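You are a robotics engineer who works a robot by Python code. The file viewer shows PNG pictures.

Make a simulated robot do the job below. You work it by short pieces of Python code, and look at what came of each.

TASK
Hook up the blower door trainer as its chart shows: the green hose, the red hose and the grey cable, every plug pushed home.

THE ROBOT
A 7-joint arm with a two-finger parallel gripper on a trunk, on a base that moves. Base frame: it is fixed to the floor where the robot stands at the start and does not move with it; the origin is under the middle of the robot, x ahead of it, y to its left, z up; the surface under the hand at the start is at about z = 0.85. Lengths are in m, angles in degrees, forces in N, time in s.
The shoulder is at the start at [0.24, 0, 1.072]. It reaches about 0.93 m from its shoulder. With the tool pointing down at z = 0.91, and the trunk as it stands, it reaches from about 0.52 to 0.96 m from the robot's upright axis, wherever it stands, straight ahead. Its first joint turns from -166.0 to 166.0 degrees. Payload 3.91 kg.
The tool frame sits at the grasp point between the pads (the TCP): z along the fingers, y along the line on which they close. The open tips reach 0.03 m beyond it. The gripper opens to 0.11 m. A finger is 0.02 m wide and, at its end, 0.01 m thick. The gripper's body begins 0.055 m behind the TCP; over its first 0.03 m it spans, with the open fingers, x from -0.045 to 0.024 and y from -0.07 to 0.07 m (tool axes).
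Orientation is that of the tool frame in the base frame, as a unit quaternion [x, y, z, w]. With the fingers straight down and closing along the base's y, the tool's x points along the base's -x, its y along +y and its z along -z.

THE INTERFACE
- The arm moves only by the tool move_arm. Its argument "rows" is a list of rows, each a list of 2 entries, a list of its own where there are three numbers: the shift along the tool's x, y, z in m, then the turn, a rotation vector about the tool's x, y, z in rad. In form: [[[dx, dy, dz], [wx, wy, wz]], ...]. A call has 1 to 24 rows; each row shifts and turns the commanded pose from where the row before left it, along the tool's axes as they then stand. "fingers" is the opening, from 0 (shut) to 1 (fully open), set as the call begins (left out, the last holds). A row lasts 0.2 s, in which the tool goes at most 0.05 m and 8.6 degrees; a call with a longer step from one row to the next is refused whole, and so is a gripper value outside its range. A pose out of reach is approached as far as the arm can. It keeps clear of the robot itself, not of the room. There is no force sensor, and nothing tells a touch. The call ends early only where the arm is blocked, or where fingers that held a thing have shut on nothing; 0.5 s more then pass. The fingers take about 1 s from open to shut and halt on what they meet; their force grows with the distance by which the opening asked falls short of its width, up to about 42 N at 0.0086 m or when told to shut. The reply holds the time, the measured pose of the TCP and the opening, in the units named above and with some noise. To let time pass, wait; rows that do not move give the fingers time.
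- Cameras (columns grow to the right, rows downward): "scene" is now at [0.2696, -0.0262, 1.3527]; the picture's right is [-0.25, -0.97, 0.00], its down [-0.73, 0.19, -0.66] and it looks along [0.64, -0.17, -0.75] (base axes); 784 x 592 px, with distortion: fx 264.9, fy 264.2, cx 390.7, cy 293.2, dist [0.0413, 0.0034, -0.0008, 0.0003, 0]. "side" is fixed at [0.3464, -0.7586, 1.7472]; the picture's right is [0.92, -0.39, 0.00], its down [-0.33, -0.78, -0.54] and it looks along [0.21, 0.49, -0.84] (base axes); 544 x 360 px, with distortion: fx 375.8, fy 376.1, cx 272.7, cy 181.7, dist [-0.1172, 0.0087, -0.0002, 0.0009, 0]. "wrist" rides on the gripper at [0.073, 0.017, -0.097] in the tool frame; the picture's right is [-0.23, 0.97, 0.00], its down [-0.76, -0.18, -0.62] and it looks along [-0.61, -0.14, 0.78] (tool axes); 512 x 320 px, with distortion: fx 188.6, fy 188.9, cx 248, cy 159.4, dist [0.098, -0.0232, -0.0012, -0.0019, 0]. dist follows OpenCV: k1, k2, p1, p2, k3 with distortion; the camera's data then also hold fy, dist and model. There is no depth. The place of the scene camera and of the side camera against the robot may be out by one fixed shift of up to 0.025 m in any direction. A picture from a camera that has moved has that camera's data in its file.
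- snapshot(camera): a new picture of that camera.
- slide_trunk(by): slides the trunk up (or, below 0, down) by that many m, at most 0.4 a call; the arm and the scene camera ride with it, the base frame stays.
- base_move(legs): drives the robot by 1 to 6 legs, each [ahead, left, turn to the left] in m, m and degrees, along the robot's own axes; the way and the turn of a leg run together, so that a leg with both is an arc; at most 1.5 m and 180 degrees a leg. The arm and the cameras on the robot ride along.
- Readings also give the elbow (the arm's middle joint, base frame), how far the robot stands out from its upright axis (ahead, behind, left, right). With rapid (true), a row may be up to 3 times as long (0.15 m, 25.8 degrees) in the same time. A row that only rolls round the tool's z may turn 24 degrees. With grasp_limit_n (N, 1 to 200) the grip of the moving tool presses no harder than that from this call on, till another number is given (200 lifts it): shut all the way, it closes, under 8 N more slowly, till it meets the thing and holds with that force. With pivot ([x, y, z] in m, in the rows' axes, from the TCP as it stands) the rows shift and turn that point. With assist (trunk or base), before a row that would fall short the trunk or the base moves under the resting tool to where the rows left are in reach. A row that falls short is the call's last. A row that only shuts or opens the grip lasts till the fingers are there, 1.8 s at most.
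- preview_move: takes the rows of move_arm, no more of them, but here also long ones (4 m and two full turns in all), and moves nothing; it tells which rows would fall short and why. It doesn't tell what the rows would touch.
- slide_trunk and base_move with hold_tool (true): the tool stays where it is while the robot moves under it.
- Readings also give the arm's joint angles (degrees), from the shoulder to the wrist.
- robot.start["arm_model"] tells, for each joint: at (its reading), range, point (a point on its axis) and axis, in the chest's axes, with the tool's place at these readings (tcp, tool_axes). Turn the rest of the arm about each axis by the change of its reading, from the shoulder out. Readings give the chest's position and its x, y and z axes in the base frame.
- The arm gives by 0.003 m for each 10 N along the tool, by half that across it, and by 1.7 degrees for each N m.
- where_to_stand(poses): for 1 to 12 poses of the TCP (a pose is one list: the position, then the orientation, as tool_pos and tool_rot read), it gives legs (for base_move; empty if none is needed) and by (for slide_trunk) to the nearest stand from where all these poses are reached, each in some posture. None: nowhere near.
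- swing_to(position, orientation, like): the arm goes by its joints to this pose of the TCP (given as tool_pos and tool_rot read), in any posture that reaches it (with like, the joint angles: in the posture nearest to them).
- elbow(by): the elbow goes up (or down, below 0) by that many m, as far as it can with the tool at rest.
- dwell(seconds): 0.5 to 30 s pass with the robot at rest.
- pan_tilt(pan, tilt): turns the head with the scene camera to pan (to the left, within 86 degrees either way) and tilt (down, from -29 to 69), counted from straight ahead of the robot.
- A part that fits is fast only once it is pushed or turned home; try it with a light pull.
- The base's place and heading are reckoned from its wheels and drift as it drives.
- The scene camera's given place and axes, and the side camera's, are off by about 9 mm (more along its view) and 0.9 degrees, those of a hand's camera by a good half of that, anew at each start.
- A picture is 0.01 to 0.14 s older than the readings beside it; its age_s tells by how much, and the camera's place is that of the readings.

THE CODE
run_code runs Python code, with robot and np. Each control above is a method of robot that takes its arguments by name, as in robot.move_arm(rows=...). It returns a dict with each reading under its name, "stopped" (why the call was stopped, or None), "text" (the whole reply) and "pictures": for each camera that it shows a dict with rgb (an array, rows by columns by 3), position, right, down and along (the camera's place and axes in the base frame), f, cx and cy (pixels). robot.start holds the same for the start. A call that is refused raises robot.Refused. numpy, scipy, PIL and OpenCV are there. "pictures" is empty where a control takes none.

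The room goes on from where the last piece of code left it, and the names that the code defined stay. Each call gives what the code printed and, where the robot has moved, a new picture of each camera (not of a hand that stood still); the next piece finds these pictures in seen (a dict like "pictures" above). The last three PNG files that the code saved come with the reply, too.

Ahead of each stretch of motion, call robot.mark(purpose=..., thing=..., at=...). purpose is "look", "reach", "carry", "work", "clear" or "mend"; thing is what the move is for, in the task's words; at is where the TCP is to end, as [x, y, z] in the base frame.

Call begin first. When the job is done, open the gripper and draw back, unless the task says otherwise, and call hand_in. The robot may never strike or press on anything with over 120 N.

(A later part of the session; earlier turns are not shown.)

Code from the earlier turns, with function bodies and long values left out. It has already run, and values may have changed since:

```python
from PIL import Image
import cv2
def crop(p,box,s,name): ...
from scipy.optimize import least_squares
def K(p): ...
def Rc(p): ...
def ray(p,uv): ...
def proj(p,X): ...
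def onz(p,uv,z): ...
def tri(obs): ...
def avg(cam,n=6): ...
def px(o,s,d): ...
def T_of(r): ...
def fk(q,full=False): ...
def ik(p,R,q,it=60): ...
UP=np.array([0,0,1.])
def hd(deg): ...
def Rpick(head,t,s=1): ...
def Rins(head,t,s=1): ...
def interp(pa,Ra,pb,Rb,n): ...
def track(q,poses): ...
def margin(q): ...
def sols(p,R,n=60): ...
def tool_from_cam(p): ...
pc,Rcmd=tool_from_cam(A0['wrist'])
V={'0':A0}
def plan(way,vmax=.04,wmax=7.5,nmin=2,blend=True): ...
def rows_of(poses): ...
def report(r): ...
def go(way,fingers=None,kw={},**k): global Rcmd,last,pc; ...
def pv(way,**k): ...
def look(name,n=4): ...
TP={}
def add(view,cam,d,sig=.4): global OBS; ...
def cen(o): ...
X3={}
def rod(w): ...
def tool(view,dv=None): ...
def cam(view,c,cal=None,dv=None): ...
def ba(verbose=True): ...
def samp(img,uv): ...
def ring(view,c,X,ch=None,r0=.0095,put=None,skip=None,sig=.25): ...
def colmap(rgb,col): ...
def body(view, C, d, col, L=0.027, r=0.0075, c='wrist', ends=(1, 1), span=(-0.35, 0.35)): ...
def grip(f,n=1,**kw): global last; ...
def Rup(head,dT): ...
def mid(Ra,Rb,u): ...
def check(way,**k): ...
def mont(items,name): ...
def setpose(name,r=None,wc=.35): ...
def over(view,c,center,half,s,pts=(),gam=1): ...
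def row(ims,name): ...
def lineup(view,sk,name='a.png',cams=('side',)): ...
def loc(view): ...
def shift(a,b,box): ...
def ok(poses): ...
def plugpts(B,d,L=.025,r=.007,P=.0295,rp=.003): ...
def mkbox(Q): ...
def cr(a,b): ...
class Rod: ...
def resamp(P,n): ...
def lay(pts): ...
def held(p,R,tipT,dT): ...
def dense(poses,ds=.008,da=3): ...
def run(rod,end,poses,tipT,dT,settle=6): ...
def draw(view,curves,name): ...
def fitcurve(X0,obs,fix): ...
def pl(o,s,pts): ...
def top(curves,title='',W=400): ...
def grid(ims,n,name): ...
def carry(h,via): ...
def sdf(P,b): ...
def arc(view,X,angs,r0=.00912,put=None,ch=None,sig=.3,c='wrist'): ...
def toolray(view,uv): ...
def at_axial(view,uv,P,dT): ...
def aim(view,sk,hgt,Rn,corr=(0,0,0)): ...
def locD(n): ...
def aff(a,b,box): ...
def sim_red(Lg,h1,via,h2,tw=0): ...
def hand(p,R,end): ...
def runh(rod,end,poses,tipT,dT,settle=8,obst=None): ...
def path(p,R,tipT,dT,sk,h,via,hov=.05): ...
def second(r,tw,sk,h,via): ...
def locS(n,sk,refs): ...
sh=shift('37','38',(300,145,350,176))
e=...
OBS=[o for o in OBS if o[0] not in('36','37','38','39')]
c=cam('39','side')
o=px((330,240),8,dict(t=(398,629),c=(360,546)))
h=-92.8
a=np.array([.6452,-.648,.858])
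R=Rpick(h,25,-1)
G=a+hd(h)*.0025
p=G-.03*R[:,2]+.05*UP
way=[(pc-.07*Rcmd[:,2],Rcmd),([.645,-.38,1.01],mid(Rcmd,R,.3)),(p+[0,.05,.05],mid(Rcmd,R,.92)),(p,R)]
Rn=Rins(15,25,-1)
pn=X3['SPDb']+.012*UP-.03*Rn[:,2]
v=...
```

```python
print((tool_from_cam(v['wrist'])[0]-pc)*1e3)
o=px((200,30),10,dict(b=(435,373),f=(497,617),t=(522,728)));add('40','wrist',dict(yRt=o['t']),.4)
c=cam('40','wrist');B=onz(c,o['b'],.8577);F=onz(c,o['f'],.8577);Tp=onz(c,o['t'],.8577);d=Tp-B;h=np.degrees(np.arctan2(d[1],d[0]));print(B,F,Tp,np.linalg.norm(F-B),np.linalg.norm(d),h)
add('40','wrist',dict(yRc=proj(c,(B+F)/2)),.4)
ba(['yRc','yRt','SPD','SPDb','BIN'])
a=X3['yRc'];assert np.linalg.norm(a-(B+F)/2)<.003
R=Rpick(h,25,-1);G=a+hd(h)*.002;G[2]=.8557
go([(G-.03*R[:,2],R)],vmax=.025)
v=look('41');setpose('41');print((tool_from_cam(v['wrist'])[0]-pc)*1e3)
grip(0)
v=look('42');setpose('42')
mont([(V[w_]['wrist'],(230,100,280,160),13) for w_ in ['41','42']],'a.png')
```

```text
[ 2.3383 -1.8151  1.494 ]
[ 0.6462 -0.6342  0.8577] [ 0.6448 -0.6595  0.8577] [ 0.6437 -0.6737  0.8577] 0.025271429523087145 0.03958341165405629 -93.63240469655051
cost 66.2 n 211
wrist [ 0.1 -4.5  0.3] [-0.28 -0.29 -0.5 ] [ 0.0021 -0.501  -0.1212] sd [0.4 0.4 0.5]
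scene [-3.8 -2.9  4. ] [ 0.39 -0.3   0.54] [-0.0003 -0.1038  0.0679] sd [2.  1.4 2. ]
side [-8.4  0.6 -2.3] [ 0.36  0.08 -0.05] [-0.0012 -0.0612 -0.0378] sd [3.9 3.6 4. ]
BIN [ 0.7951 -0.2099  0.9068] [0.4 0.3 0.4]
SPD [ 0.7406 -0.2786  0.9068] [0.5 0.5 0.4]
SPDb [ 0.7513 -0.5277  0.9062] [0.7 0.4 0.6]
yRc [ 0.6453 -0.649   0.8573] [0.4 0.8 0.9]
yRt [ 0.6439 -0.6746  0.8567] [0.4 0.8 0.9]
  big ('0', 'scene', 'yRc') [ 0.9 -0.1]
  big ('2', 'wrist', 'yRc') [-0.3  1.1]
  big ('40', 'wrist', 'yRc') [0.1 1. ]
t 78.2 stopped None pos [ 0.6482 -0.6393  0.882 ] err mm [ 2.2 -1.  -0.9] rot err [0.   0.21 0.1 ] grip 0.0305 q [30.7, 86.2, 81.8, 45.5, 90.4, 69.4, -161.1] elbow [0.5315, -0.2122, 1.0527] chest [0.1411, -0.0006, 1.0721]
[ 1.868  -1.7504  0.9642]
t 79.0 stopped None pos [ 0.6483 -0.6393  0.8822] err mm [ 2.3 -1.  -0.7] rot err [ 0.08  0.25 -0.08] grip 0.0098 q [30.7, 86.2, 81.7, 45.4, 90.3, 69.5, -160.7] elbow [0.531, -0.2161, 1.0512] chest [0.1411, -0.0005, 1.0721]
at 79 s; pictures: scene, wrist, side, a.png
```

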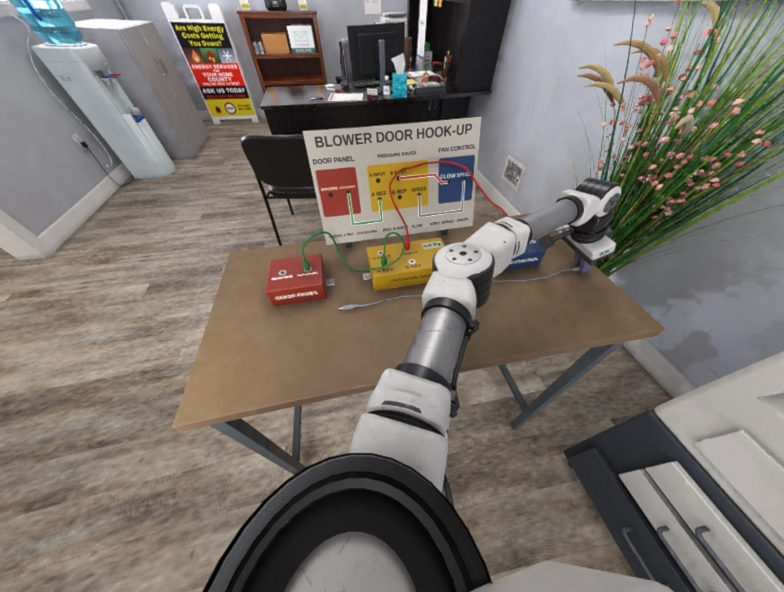

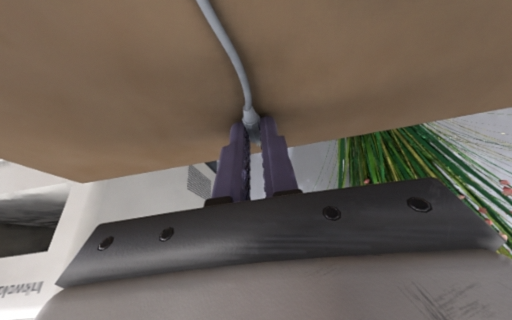

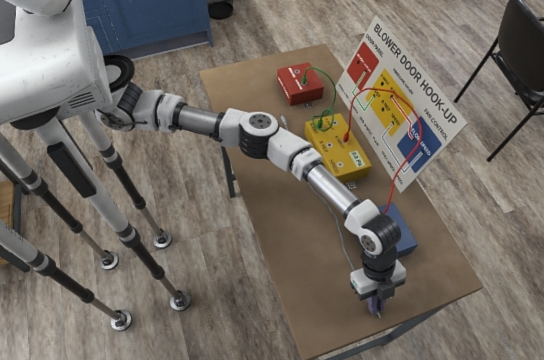

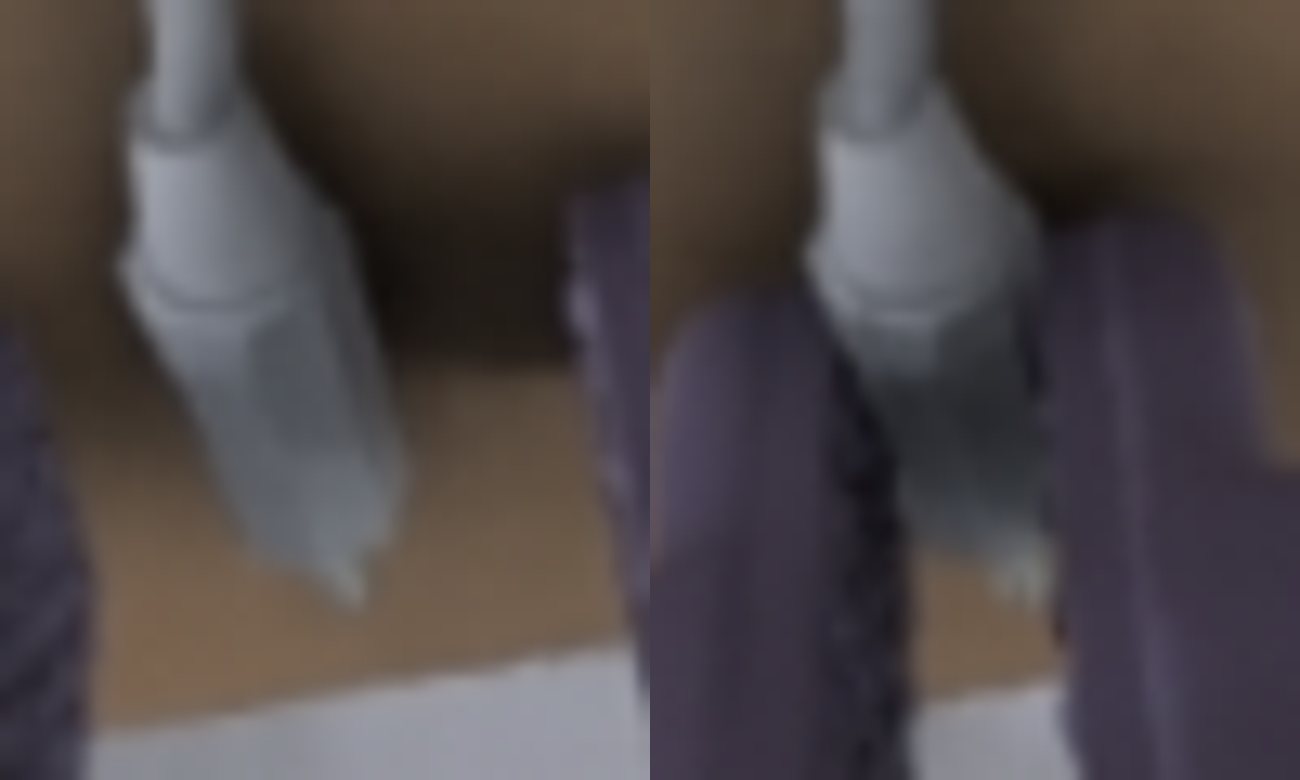

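```python
o41=px((230,100),13,dict(t=(350,598),b=(229,238),r=(187,106),f=(314,488)))
o40=px((200,30),10,dict(b=(435,373),f=(497,617),t=(522,728),r=(409,256)))
OBS=[o for o in OBS if not(o[0]=='40' and o[2]=='yRc')]
add('41','wrist',dict(yRt=o41['t'],yRb=o41['b'],yRr=o41['r'],yRf=o41['f']),.4);add('40','wrist',dict(yRb=o40['b'],yRr=o40['r'],yRf=o40['f']),.4)
for w_ in('40','41','42'):
    pb,Rb=tool_from_cam(V[w_]['wrist']);TP[w_]=(pb*.6+TP[w_][0]*.4,TP[w_][1])
ba(['yRc','yRt','yRb','yRr','yRf'])
pt,Rt=tool('41');dT=Rt.T@hd(h)
for k in['yRt','yRf','yRb','yRr']:
    P=Rt.T@(X3[k]-pt);print(k,P,'ahead of finger corner mm',round((P-[-.01,0,.03])@dT*1e3,1))
d=hd(h);Bq=X3['yRb']
row([over('3','wrist',Bq+.015*d,(20,36),10,plugpts(Bq,d,.026,.0056,.014,.0015)),over('42','scene',Bq+.015*d,(14,14),25,plugpts(Bq,d,.026,.0056,.014,.0015)+[(pt+Rt@[-.01,.015,.03],'red'),(pt+Rt@[-.01,-.015,.03],'red')])],'a.png')
crop(V['33']['wrist'],(20,0,140,120),7,'b.png')
```

```text
cost 61.1 n 214
wrist [ 0.2 -4.4  0.2] [-0.25 -0.32 -0.51] [ 0.0021 -0.5232 -0.2208] sd [0.4 0.4 0.5]
scene [-3.8 -2.7  4.1] [ 0.39 -0.28  0.53] [-0.0005 -0.0798  0.0565] sd [2.  1.4 2. ]
side [-8.5  0.6 -1.9] [ 0.35  0.09 -0.04] [-0.0012 -0.0543 -0.0299] sd [3.9 3.6 4. ]
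yRc [ 0.6449 -0.6493  0.8581] [0.5 0.8 0.9]
yRt [ 0.6439 -0.6748  0.8566] [0.4 0.8 0.7]
yRb [ 0.6465 -0.6342  0.8579] [0.5 1.8 1.9]
yRr [ 0.6471 -0.6253  0.8568] [0.5 1.7 2. ]
yRf [ 0.6449 -0.6604  0.8568] [0.6 2.2 1.9]
  big ('0', 'scene', 'yRc') [ 1.1 -0.2]
yRt [-0.0201 -0.0022  0.0396] ahead of finger corner mm 13.2
yRf [-0.0071 -0.002   0.0332] ahead of finger corner mm -1.2
yRb [ 0.0162 -0.0019  0.0211] ahead of finger corner mm -27.5
yRr [ 0.0248 -0.0019  0.0184] ahead of finger corner mm -36.4
wrist box (np.int64(142), np.int64(2), np.int64(182), np.int64(74)) scale 10
scene box (np.int64(567), np.int64(255), np.int64(595), np.int64(283)) scale 25
at 79 s; pictures: a.png, b.png
```

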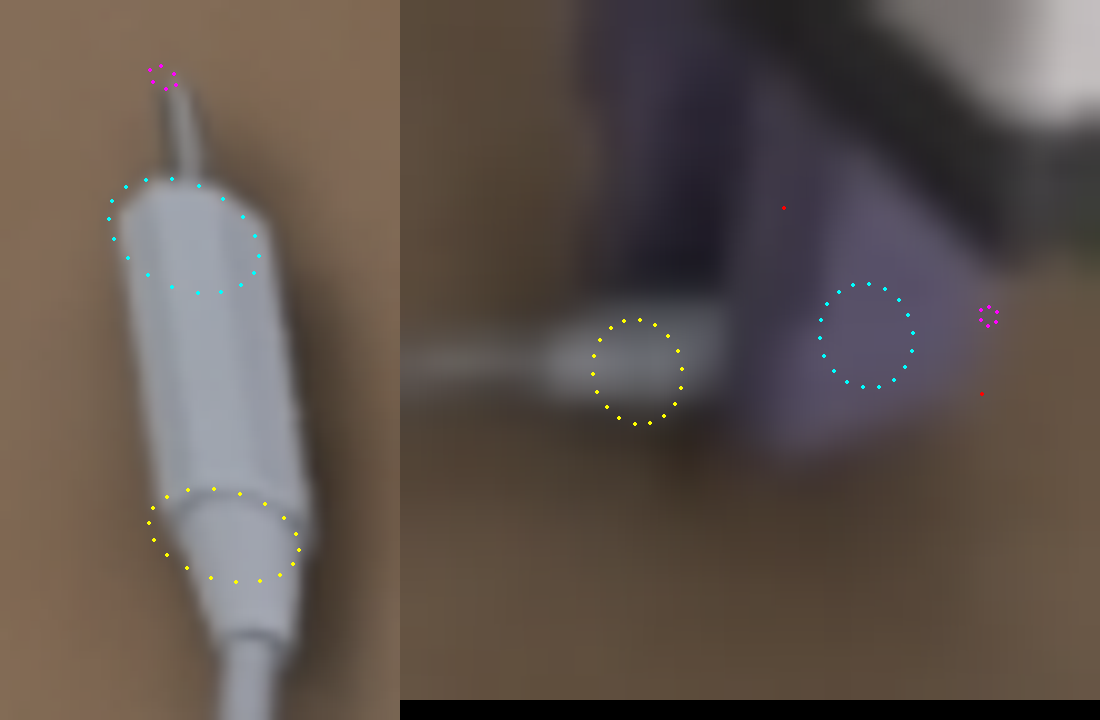

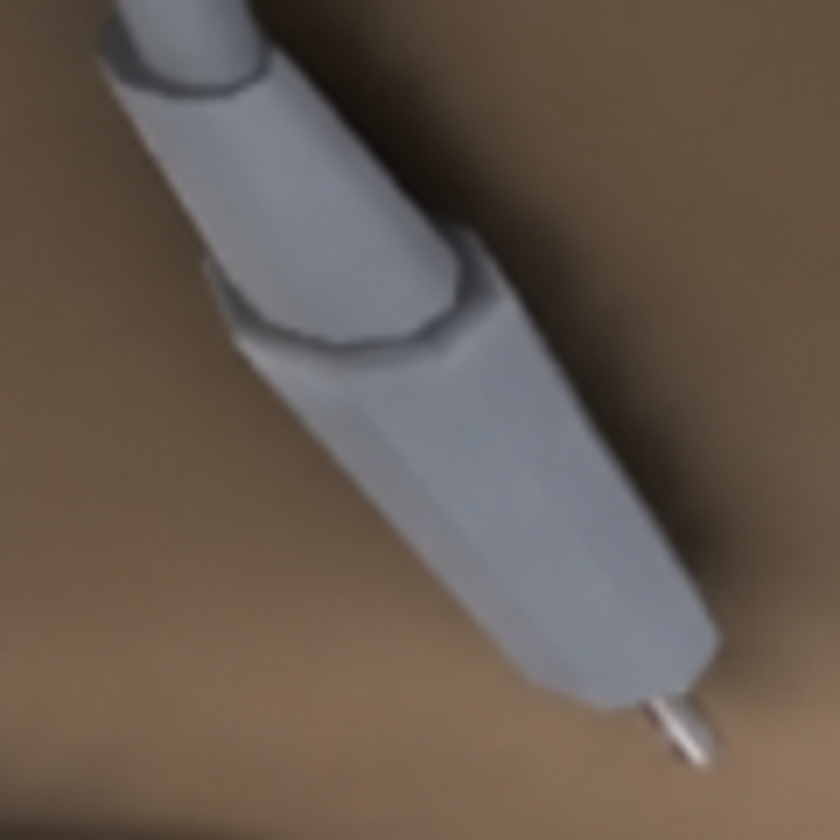

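```python
tgt=pc-hd(h)*.004+[-.0008,0,0]
robot.mark(purpose='mend',thing='grip on grey cable plug, 4 mm further back',at=tgt.tolist())
grip(.16)
go([(tgt,Rcmd)],vmax=.004,nmin=1)
v=look('43');setpose('43',wc=0.15)
grip(0)
v=look('44',8);setpose('44',wc=0.15);print((tool_from_cam(v['wrist'])[0]-pc)*1e3)
mont([(V[w_]['wrist'],(230,100,280,160),13) for w_ in ['43','44']],'a.png')
```

```text
t 79.8 stopped None pos [ 0.6483 -0.6393  0.8822] err mm [ 2.3 -1.  -0.7] rot err [ 0.08  0.25 -0.08] grip 0.0175 q [30.7, 86.2, 81.7, 45.4, 90.3, 69.5, -160.7] elbow [0.531, -0.2161, 1.0512] chest [0.1411, -0.0005, 1.0721]
t 80.7 stopped None pos [ 0.646  -0.635   0.8827] err mm [ 0.6 -0.7 -0.2] rot err [ 0.08  0.25 -0.08] grip 0.0175 q [29.5, 86.1, 82.0, 47.7, 90.5, 69.5, -161.8] elbow [0.5341, -0.2075, 1.0549] chest [0.1411, -0.0005, 1.0721]
t 81.5 stopped None pos [ 0.6461 -0.635   0.8828] err mm [ 0.7 -0.7 -0.1] rot err [ 0.08  0.25 -0.08] grip 0.0099 q [29.5, 86.1, 82.0, 47.7, 90.5, 69.5, -161.8] elbow [0.5341, -0.2075, 1.0549] chest [0.1411, -0.0005, 1.0722]
[ 1.0521 -1.1288  1.1872]
at 82 s; pictures: scene, wrist, side, a.png
```

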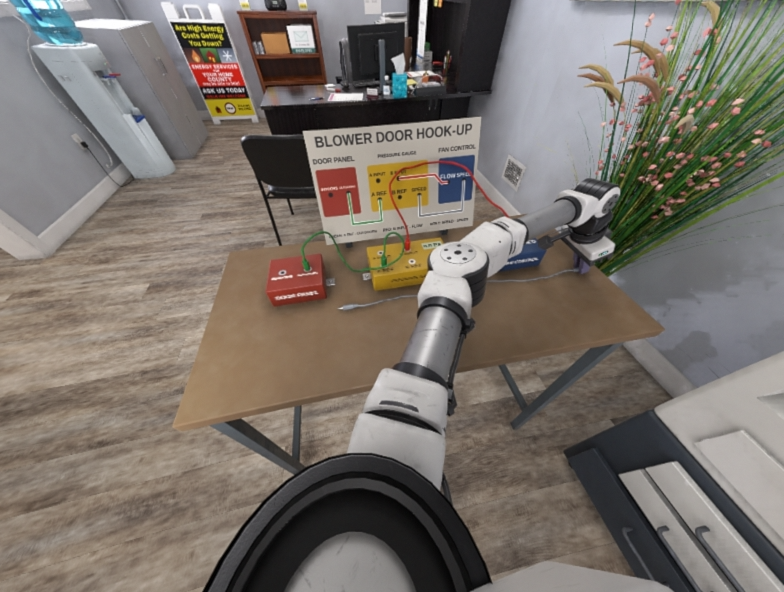

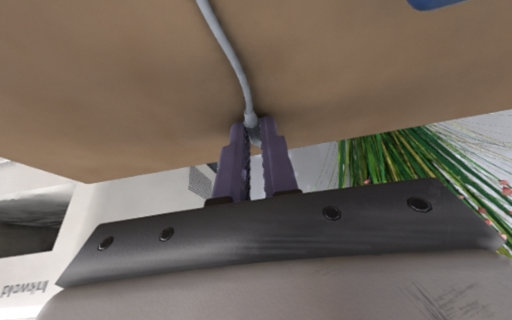

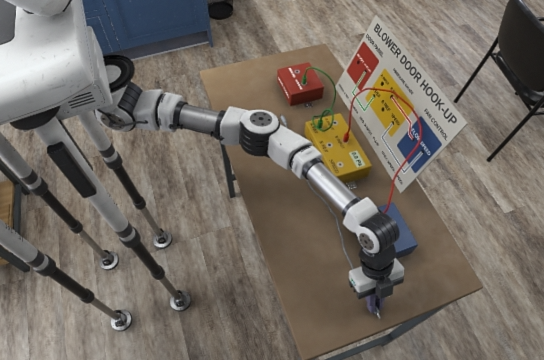

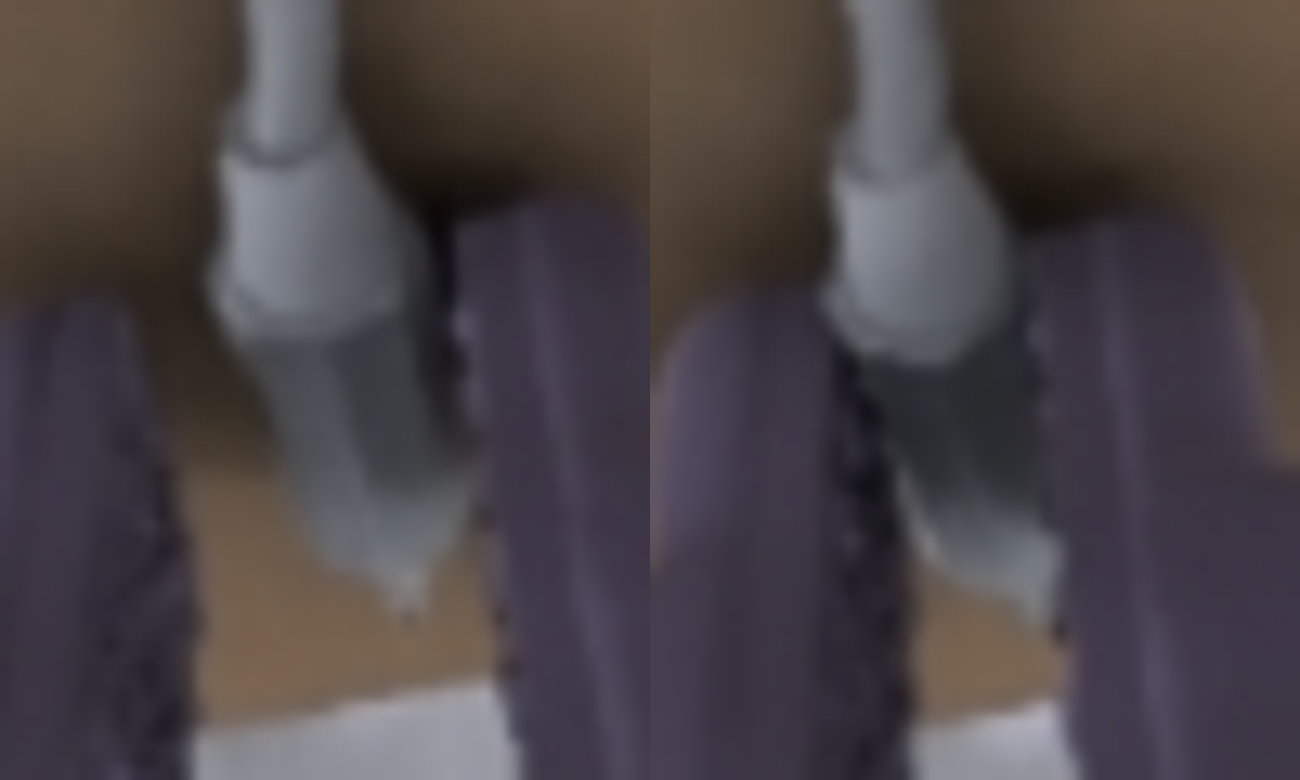

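```python
pt,Rt=tool('44');dT=Rt.T@hd(h);tipT=Rt.T@(X3['yRt']-pt)
o=px((230,100),13,dict(t=(388,612),b=(283,283),r=(243,157)))
bT=at_axial('44',o['b'],tipT-.0405*dT,dT);rT=at_axial('44',o['r'],tipT-.0505*dT,dT);tT=at_axial('44',o['t'],tipT,dT)
print('old',tipT,dT,'new',bT,tT,(tT-bT)/np.linalg.norm(tT-bT),(tT-rT)/np.linalg.norm(tT-rT),'clear',(tT-[-.01,0,.03])@dT)
tipT=tT.copy();dT=.3*dT+(tT-rT)/np.linalg.norm(tT-rT);dT/=np.linalg.norm(dT)
w=path(pc,Rcmd,tipT,dT,'SPDb',15,[([.675,-.60,.955],.6)],hov=.035);Rn=w[-1][1];way=w[1:-1];way[0]=(way[0][0],mid(Rcmd,Rn,.08))
check(way)
if ok(w[1:]):
    robot.mark(purpose='carry',thing='grey cable plug to SPEED on the fan control',at=(X3['SPDb']-Rn@tipT).tolist())
    go(way)
    v=look('45',8);setpose('45',wc=.2);print((tool_from_cam(v['wrist'])[0]-pc)*1e3)
    mont([(v['wrist'],(230,100,280,180),13),(v['wrist'],(170,110,300,210),6)],'a.png')
```

```text
old [-0.0243  0.0001  0.0415] [-0.9058 -0.      0.4238] new [0.0119 0.     0.0234] [-0.0238 -0.0002  0.0426] [-0.8807 -0.0063  0.4736] [-0.889  -0.0036  0.4579] clear 0.01786691251992526
0 [ 0.643 -0.673  0.867] [  30.   88.   82.   47.   91.   72. -161.] 0.0
3 [ 0.648 -0.655  0.911] [  39.   95.   87.   35.   93.   84. -147.] 0.0
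6 [ 0.66  -0.628  0.931] [  46.   99.   94.   27.   99.   92. -132.] 0.0
9 [ 0.676 -0.6    0.951] [  47.  102.  102.   31.  105.   96. -121.] 0.0
12 [ 0.712 -0.564  0.946] [  42.  103.  110.   45.  113.   96. -115.] 0.0
15 [ 0.747 -0.532  0.942] [  37.  105.  118.   58.  121.   95. -110.] 0.0
end 16 [  36.  106.  119.   60.  122.   94. -110.] 3.8130614343934784e-07
every row is in reach
t 85.4 stopped None pos [ 0.7249 -0.5358  0.982 ] err mm [ 0.  -0.8  0.3] rot err [ 0.1   0.17 -0.04] grip 0.0099 q [36.1, 105.8, 118.8, 59.9, 121.6, 94.1, -109.5] elbow [0.5064, -0.2322, 1.1544] chest [0.1411, -0.0005, 1.0721]
[-1.5797  0.0834  1.1155]
at 85 s; pictures: scene, wrist, side, a.png
```

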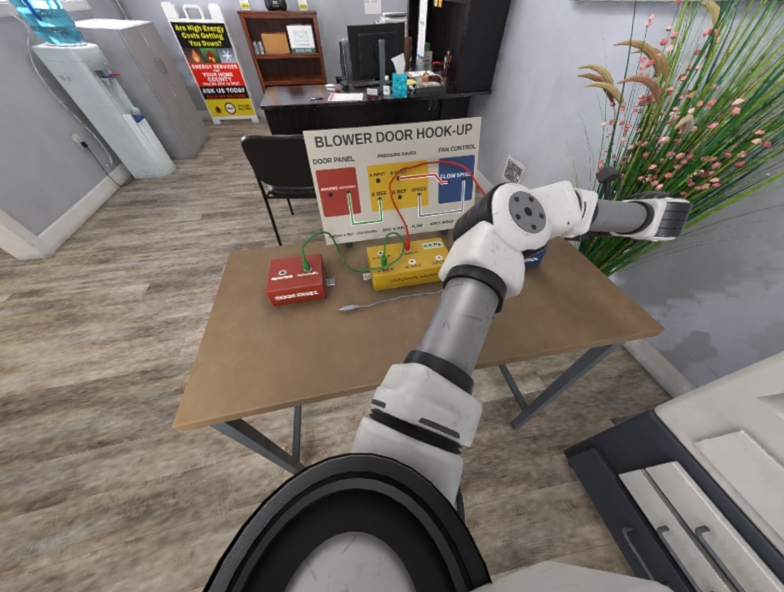

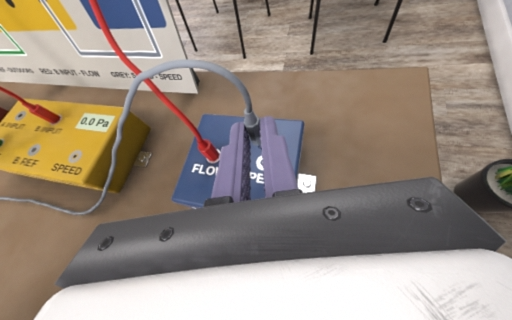

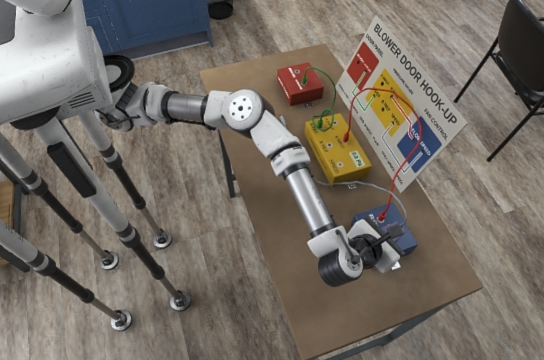

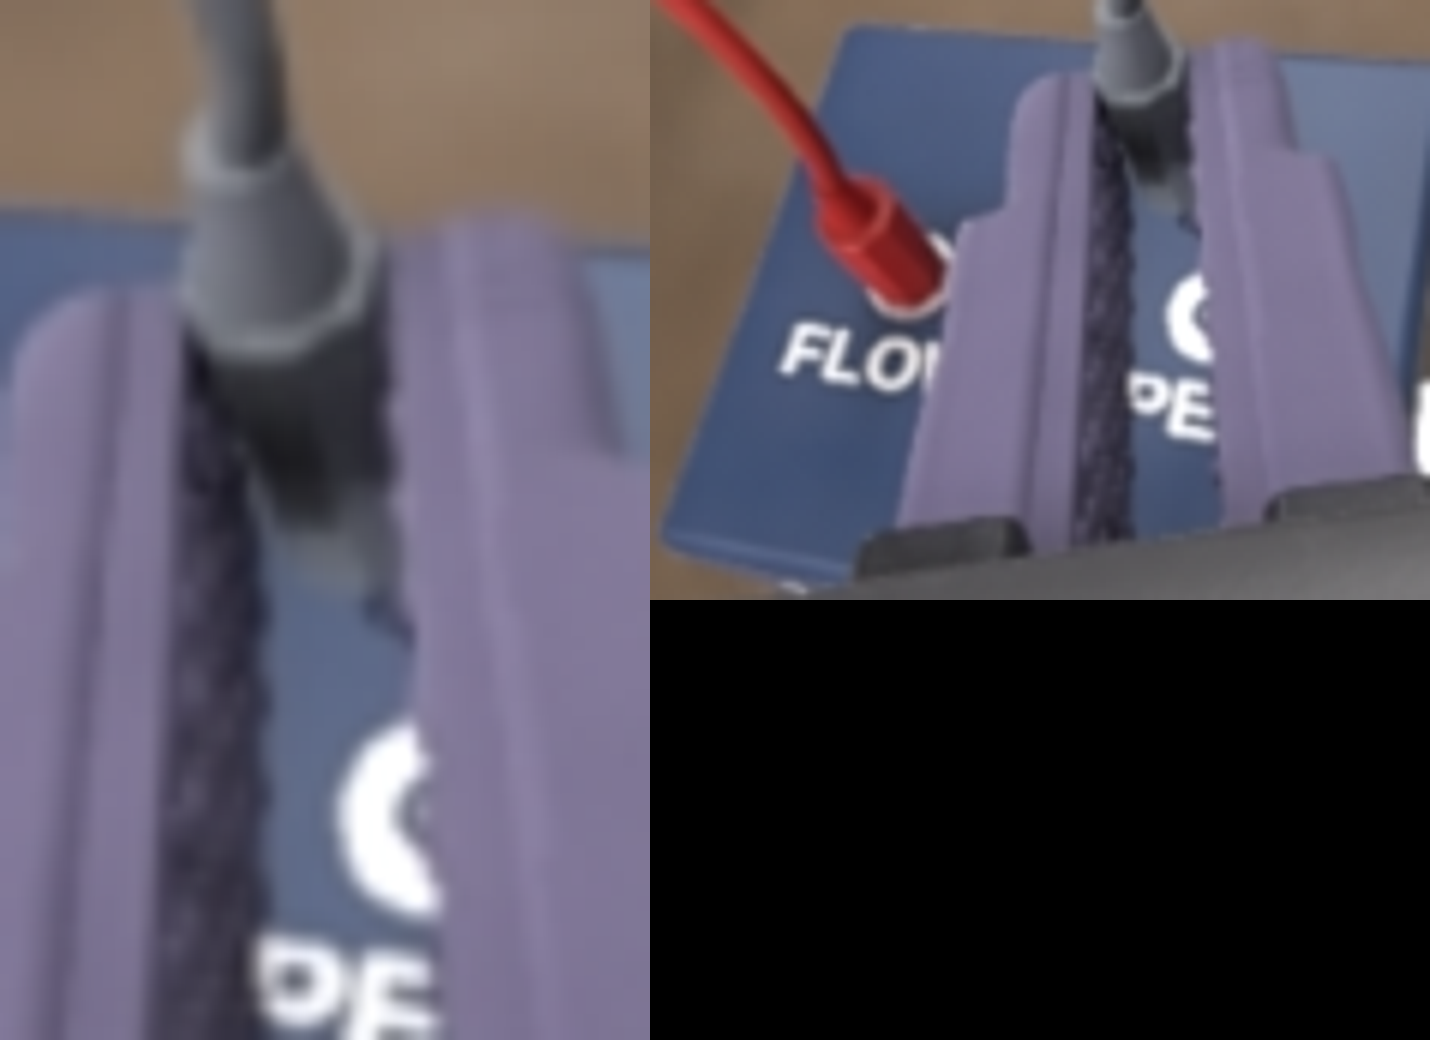

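```python
o=px((230,100),13,dict(t=(390,616),b=(282,280),r=(239,150)))
tipT=at_axial('45',o['t'],tipT,dT);bT=at_axial('45',o['b'],tipT-.0403*dT,dT);print(tipT,(tipT-bT)/np.linalg.norm(tipT-bT),dT)
arc('45',X3['SPDb'],range(35,185,4),put='SPDb',sig=.2)
for k in['SPD','BREF']:ring('45','wrist',X3[k],put=k,sig=.5)
loc('45');dlt=lineup('45','SPDb','b.png',cams=())
assert np.abs(dlt[:2]).max()<.004
go([aim('45','SPDb',.004,Rn)],vmax=.02)
v=look('46',8);setpose('46',wc=.2);print((tool_from_cam(v['wrist'])[0]-pc)*1e3)
arc('46',X3['SPDb'],range(90,190,4),put='SPDb',sig=.2)
for k in['SPD']:ring('46','wrist',X3[k],put=k,sig=.5)
loc('46');lineup('46','SPDb','b.png',cams=())
mont([(v['wrist'],(230,100,280,170),13)],'a.png')
```

```text
[-0.024  -0.0001  0.0423] [-0.889  -0.0023  0.4579] [-0.893  -0.0027  0.4501]
arc 45 SPDb [ 0.7497 -0.5275  0.9063] med 0.08 38 [264.0447 162.0883]
ring 45 wrist SPD [ 0.7383 -0.2814  0.9068] r 9.28 med 0.21 60 [ 74.746  155.8169]
ring 45 wrist BREF [ 0.7423 -0.2109  0.9067] r 9.26 med 0.21 60 [ 33.7461 149.4832]
loc 45 tool-cmd mm [-0.28 -0.49  2.29] cost 3.8
tip - socket mm [-0.68 -0.65 37.23] d [-0.0025  0.0009 -1.    ]
wrist box (np.int64(225), np.int64(90), np.int64(295), np.int64(210)) scale 6
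t 86.7 stopped None pos [ 0.7252 -0.5359  0.9493] err mm [-0.4 -1.6  0.8] rot err [-0.05  0.09  0.01] grip 0.0099 q [36.6, 102.8, 119.9, 59.2, 123.0, 93.1, -111.8] elbow [0.5052, -0.233, 1.1327] chest [0.1411, -0.0005, 1.0722]
[ 0.6326 -1.9964  0.8759]
arc 46 SPDb [ 0.7514 -0.5284  0.9063] med 0.11 25 [259.2184 148.6635]
ring 46 wrist SPD [ 0.7406 -0.2809  0.9068] r 9.37 med 0.17 60 [ 41.3958 143.3538]
loc 46 tool-cmd mm [ 0.1  -1.1   1.22] cost 0.7
tip - socket mm [ 0.36 -0.68  2.91] d [-0.003  -0.0016 -1.    ]
wrist box (np.int64(219), np.int64(71), np.int64(289), np.int64(191)) scale 6
at 87 s; pictures: scene, wrist, side, b.png, a.png
```

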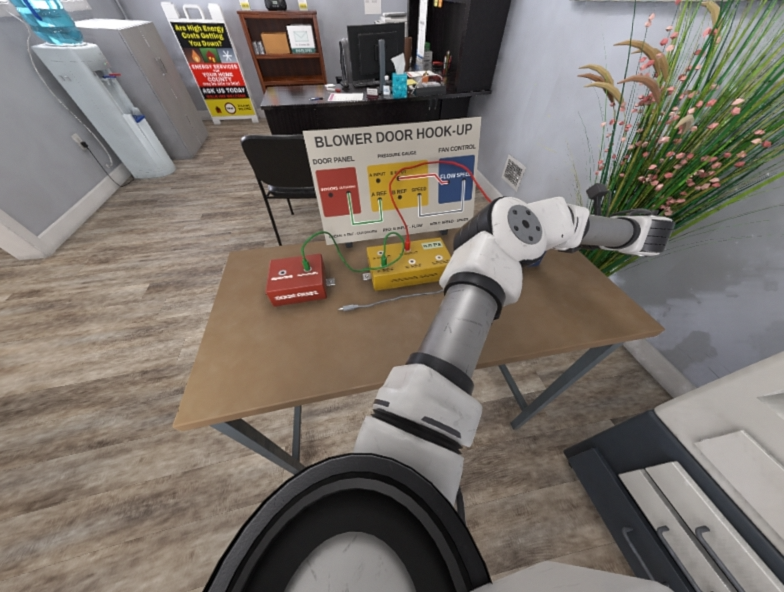

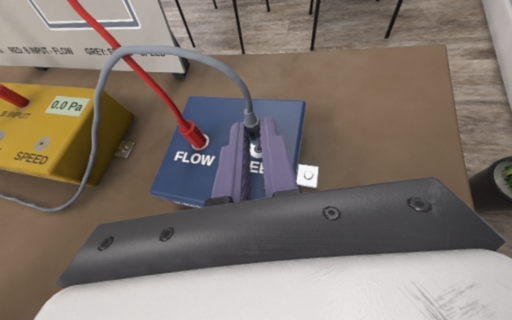

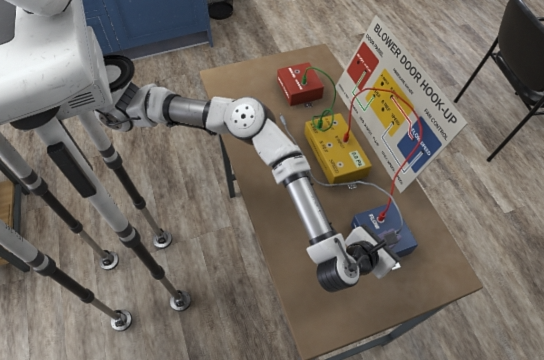

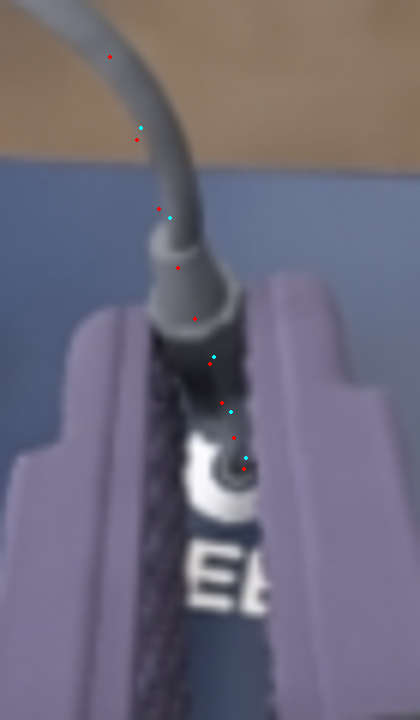

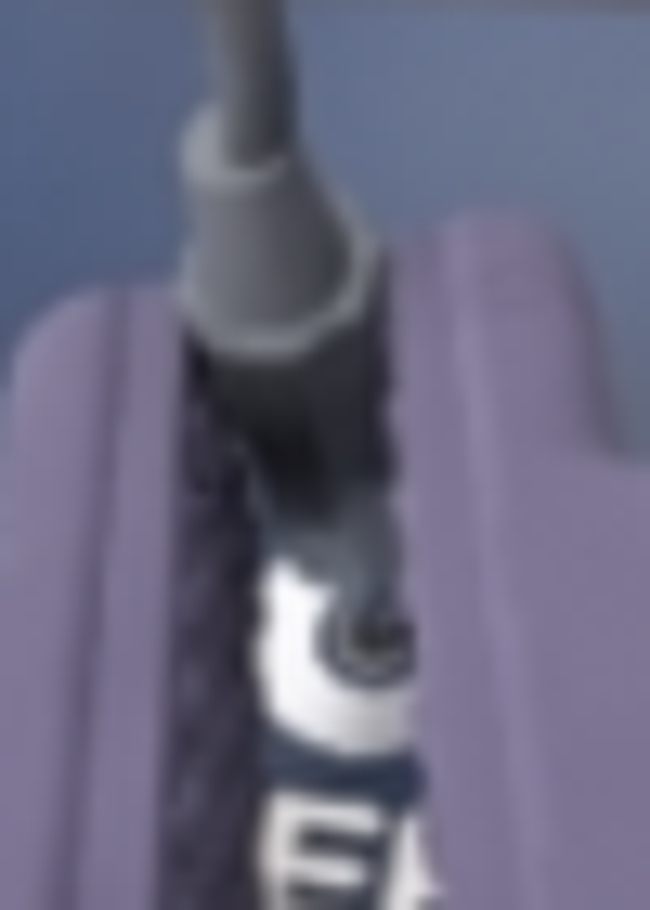

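```python
def ring2(view,X,angs,put=None,fixsum=None):
    p=cam(view,'wrist');img=p['rgb'].astype(float).min(2);X=np.array(X,float);rs=[.0091,.0038]
    for it in range(3):
        pts=[[],[]]
        for a in angs:
            for j,sg,wd in((0,-1,.0025),(1,1,.0018)):
                rr=np.linspace(rs[j]-wd,rs[j]+wd,25);val=samp(img,proj(p,X+rr[:,None]*hd(a)))
                g=sg*np.gradient(np.convolve(np.pad(val,2,'edge'),np.ones(5)/5,'valid'));g=np.clip(g-.4*g.max(),0,None)
                if g.sum()>3:pts[j].append((X+(g@rr/g.sum())*hd(a))[:2])
        f=lambda x:np.r_[np.linalg.norm(pts[0]-x[:2],axis=1)-x[2],np.linalg.norm(pts[1]-x[:2],axis=1)-x[3],[(x[2]+x[3]-fixsum)]*30 if fixsum else []]*1e3
        s=least_squares(f,[*X[:2],*rs],loss='soft_l1',f_scale=.1,x_scale=1e-3);X[:2]=s.x[:2];rs=s.x[2:]
    print(view,X,rs*1e3,np.median(np.abs(s.fun)).round(2),proj(p,X))
    if put:add(view,'wrist',{put:proj(p,X)},.15)
    return rs
rs=np.mean([ring2(w_,X3['SPDb'],range(-120,120,5)) for w_ in('1','2','26')],0)
ring2('46',X3['SPDb'],range(75,215,4))
ring2('46',X3['SPDb'],range(75,215,4),put='SPDb',fixsum=rs.sum())
loc('46');pt,Rt=tool('46');print((pt+Rt@tipT-X3['SPDb'])*1e3)
cir=np.array([hd(a) for a in range(0,360,15)])
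row([over('46','wrist',X3['SPDb'],(16,16),22,[(X3['SPDb']+rs[0]*cir,'red'),(X3['SPDb']+rs[1]*cir,'red'),(pt+Rt@tipT,'cyan'),(X3['SPDb'],'yellow')])],'a.png')
```

```text
1 [ 0.7512 -0.5279  0.9063] [9.1743 4.3684] 0.06 [ 88.5859 132.8274]
2 [ 0.7512 -0.5278  0.9063] [9.0866 4.4083] 0.03 [ 19.6691 178.3878]
26 [ 0.7513 -0.5278  0.9063] [9.1573 4.4252] 0.05 [158.3292  27.3779]
46 [ 0.7509 -0.5269  0.9063] [8.4385 3.8479] 0.16 [258.1688 148.9496]
46 [ 0.7516 -0.5272  0.9063] [9.0732 4.4584] 0.08 [258.5703 148.3391]
loc 46 tool-cmd mm [-0.22 -1.74  1.31] cost 1.2
[ 0.034  -1.3163  2.9948]
wrist box (np.int64(243), np.int64(132), np.int64(275), np.int64(164)) scale 22
at 87 s; pictures: a.png
```

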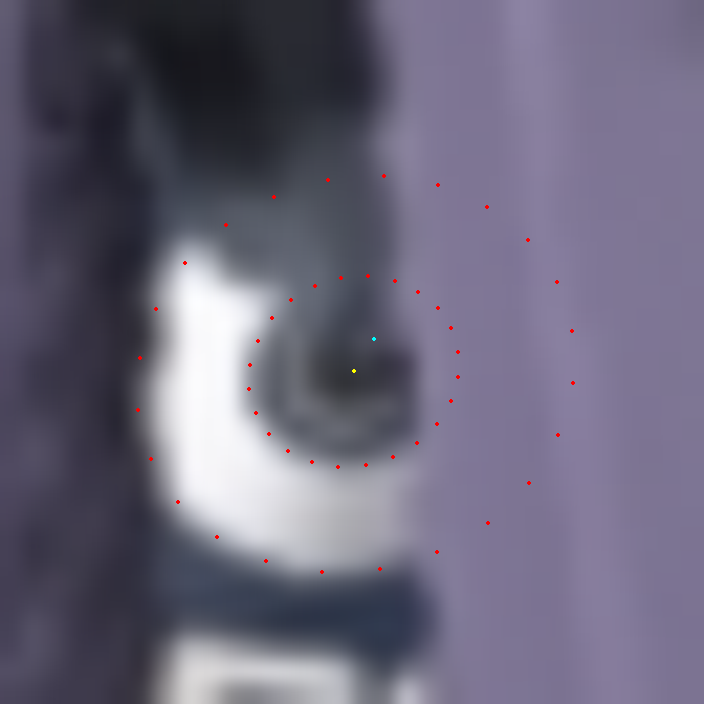

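```python
robot.mark(purpose='work',thing='push grey cable plug into SPEED on the fan control',at=(pc+[0,.0014,-.017]).tolist())
go([(pc+[0,.0014,-.0008],Rn)],vmax=.003,nmin=1)
v=look('47',8);setpose('47',wc=.2);print((tool_from_cam(v['wrist'])[0]-pc)*1e3)
sh=shift('46','47',(170,146,214,170));print(sh)
uv46=np.array([243+350.5/22-.5,132+372.5/22-.5]);sh2=shift('46','47',(251,151,260,166));print(sh2)
add('47','wrist',dict(SPDb=uv46+sh2),.15);ring('47','wrist',X3['SPD'],put='SPD',sig=.5)
loc('47');pt,Rt=tool('47');print((pt+Rt@tipT-X3['SPDb'])*1e3)
row([over('47','wrist',X3['SPDb'],(16,16),22,[(X3['SPDb']+rs[0]*cir,'red'),(X3['SPDb']+rs[1]*cir,'red'),(pt+Rt@tipT,'cyan'),(X3['SPDb'],'yellow')])],'a.png')
```

```text
t 87.4 stopped None pos [ 0.7262 -0.5343  0.9481] err mm [ 0.6 -1.4  0.4] rot err [-0.07  0.25  0.  ] grip 0.0099 q [36.3, 102.9, 119.9, 59.8, 123.0, 93.1, -112.0] elbow [0.5096, -0.2352, 1.1367] chest [0.1411, -0.0005, 1.0721]
[-0.3358 -0.5901  1.8641]
[ 0.5036 -0.3521]
[ 1.0643 -0.4575]
ring 47 wrist SPD [ 0.7397 -0.2776  0.9068] r 9.33 med 0.16 60 [ 40.5772 143.167 ]
loc 47 tool-cmd mm [-0.28 -2.08  1.34] cost 2.8
[-0.0045 -0.3182  2.2297]
wrist box (np.int64(244), np.int64(132), np.int64(276), np.int64(164)) scale 22
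at 87 s; pictures: scene, wrist, side, a.png
```

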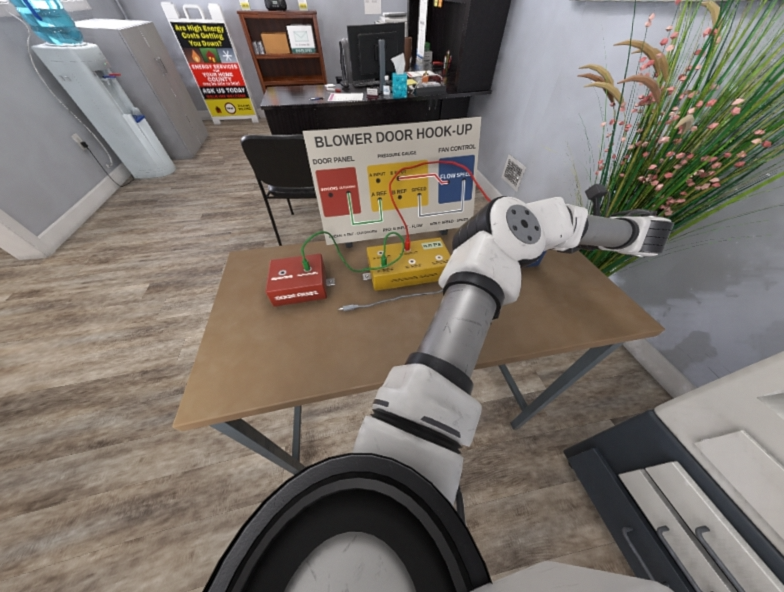

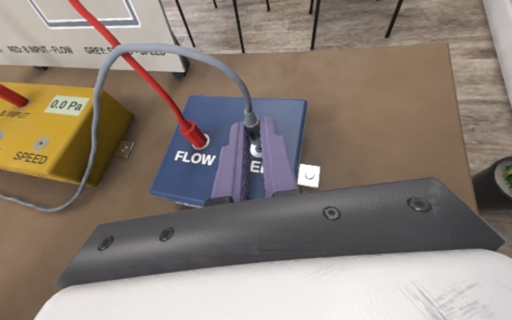

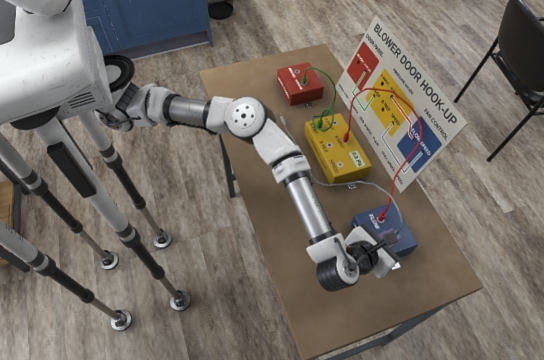

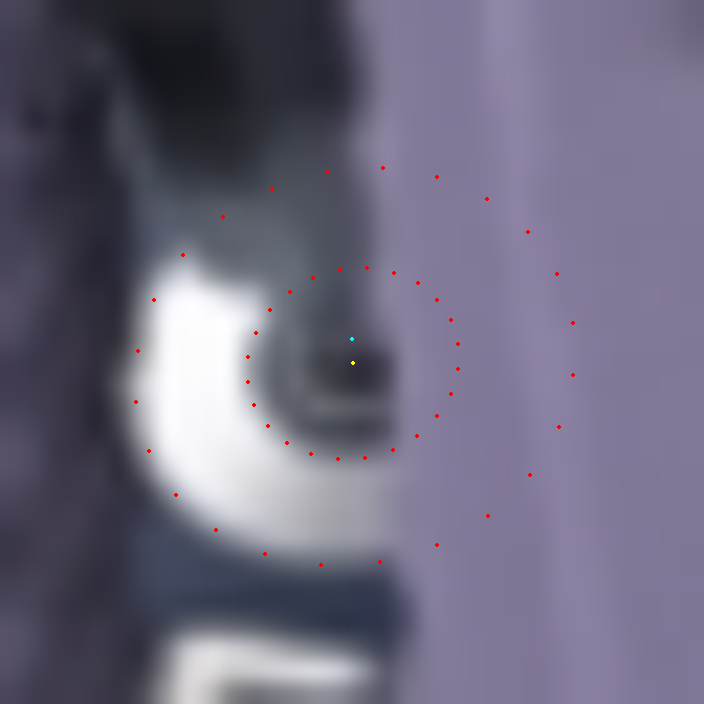

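```python
a=pc+[0,.0003,-.001]
go([(a,Rn),(a+[0,0,-.006],Rn)],vmax=.003,blend=False)
def locG(n,sk,angs):
    v=look(n,6);setpose(n,wc=0);e=(tool_from_cam(v['wrist'])[0]-pc);print('cam-cmd',e*1e3)
    pt,Rt=tool(n);print('tip',(pt+Rt@tipT-X3[sk])*1e3);return e
e=locG('48','SPDb',None)
print(shift('47','48',(170,144,212,170)),proj(cam('47','wrist'),X3['FLOW']+[-.02,0,.007])-proj(cam('47','wrist'),X3['FLOW']+[-.02,0,0]))
mont([(V[w_]['wrist'],(230,100,280,170),11) for w_ in ['47','48']],'a.png')
```

```text
t 88.6 stopped None pos [ 0.726  -0.5342  0.9429] err mm [ 0.4 -1.6  2.2] rot err [-0.23 -0.03 -0.12] grip 0.0099 q [36.1, 102.6, 120.1, 60.3, 123.5, 92.9, -112.8] elbow [0.5076, -0.2328, 1.134] chest [0.1409, -0.0006, 1.0722]
cam-cmd [-0.4628 -1.3984  4.5472]
tip [ 0.0046  0.4492 -1.4777]
[-2.0591 -1.8974] [-3.4907 -3.0239]
at 89 s; pictures: scene, wrist, side, a.png
```

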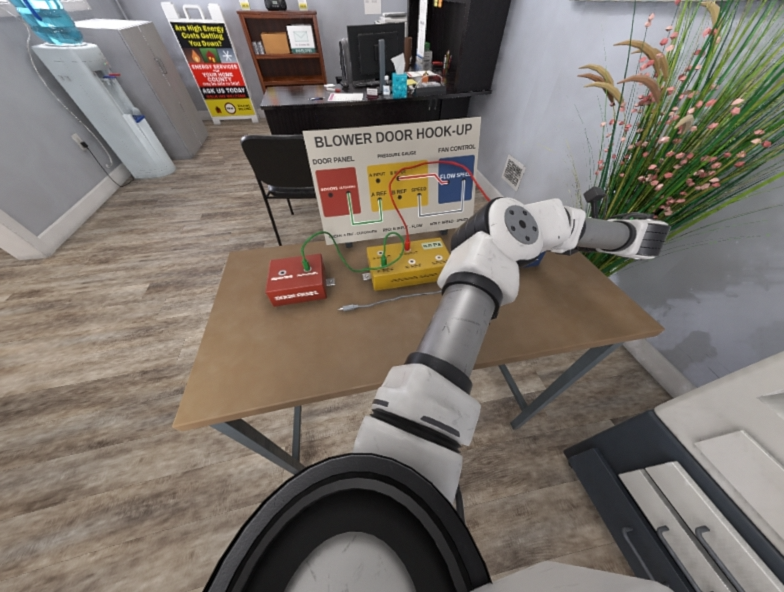

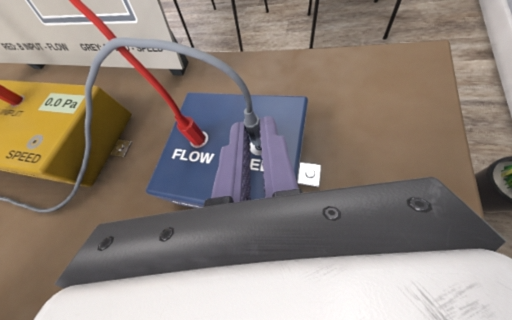

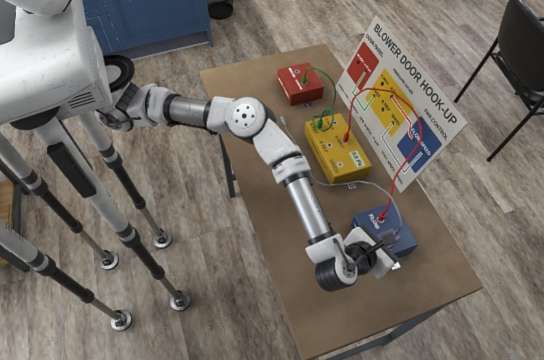

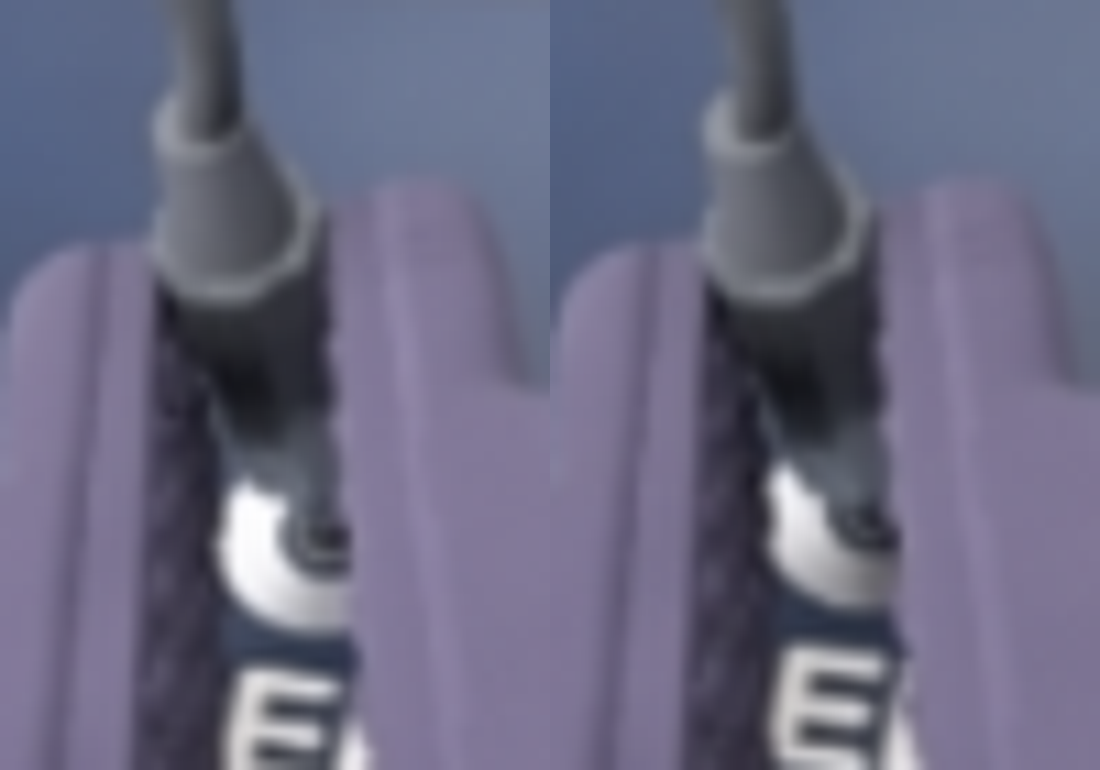

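```python
def zoom(view,box,s,lo=30,hi=140):
    g=V[view]['wrist']['rgb'][box[1]:box[3],box[0]:box[2]].astype(np.float32)
    g=cv2.resize(g,None,fx=s,fy=s,interpolation=cv2.INTER_LANCZOS4);return Image.fromarray(np.clip((g-lo)/(hi-lo)*255,0,255).astype(np.uint8))
row([zoom(w_,(249,135,267,159),20) for w_ in('45','46','47','48')],'a.png')
```

```text
at 89 s; pictures: a.png
```

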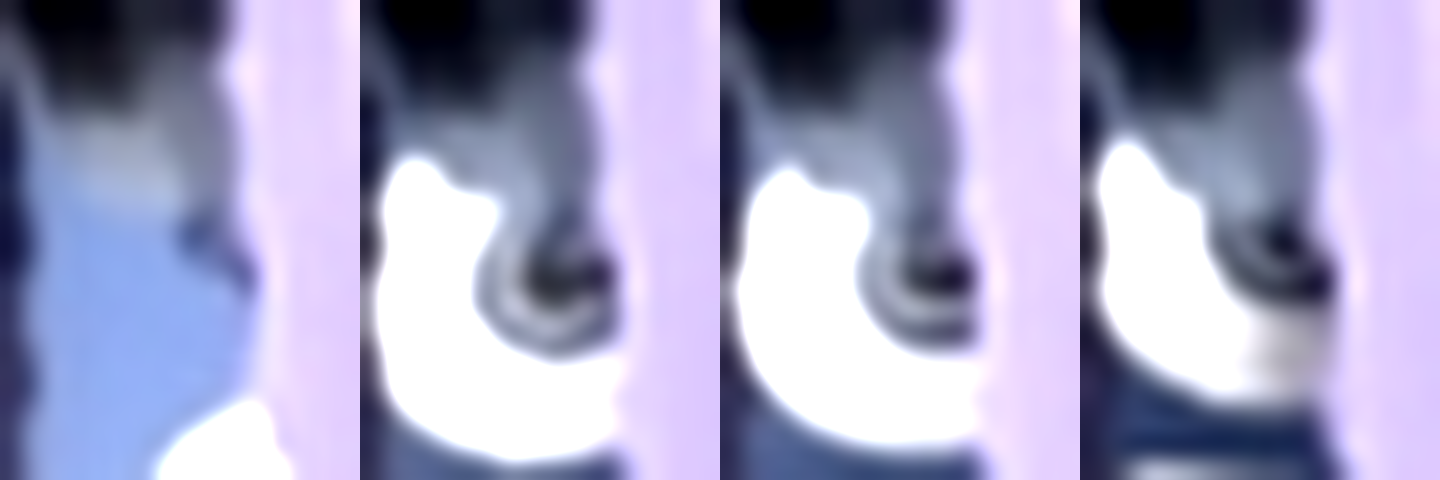

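```python
go([(pc+hd(15)*.0004+[0,0,-.003],Rn)],vmax=.003)
e=locG('49','SPDb',None)
print(shift('48','49',(168,142,210,168)))
mont([(V[w_]['wrist'],(230,100,280,170),11) for w_ in ['48','49']],'a.png')
```

```text
t 89.4 stopped None pos [ 0.7265 -0.5332  0.9409] err mm [ 0.6 -0.7  3.2] rot err [-0.17 -0.03 -0.22] grip 0.0099 q [36.2, 102.4, 120.2, 60.2, 123.5, 92.8, -112.9] elbow [0.5109, -0.2322, 1.1287] chest [0.141, -0.0005, 1.0722]
cam-cmd [-1.0335 -1.363   3.3308]
tip [-0.2437  0.6861 -5.7191]
[-1.4044 -1.3139]
at 89 s; pictures: scene, wrist, side, a.png
```

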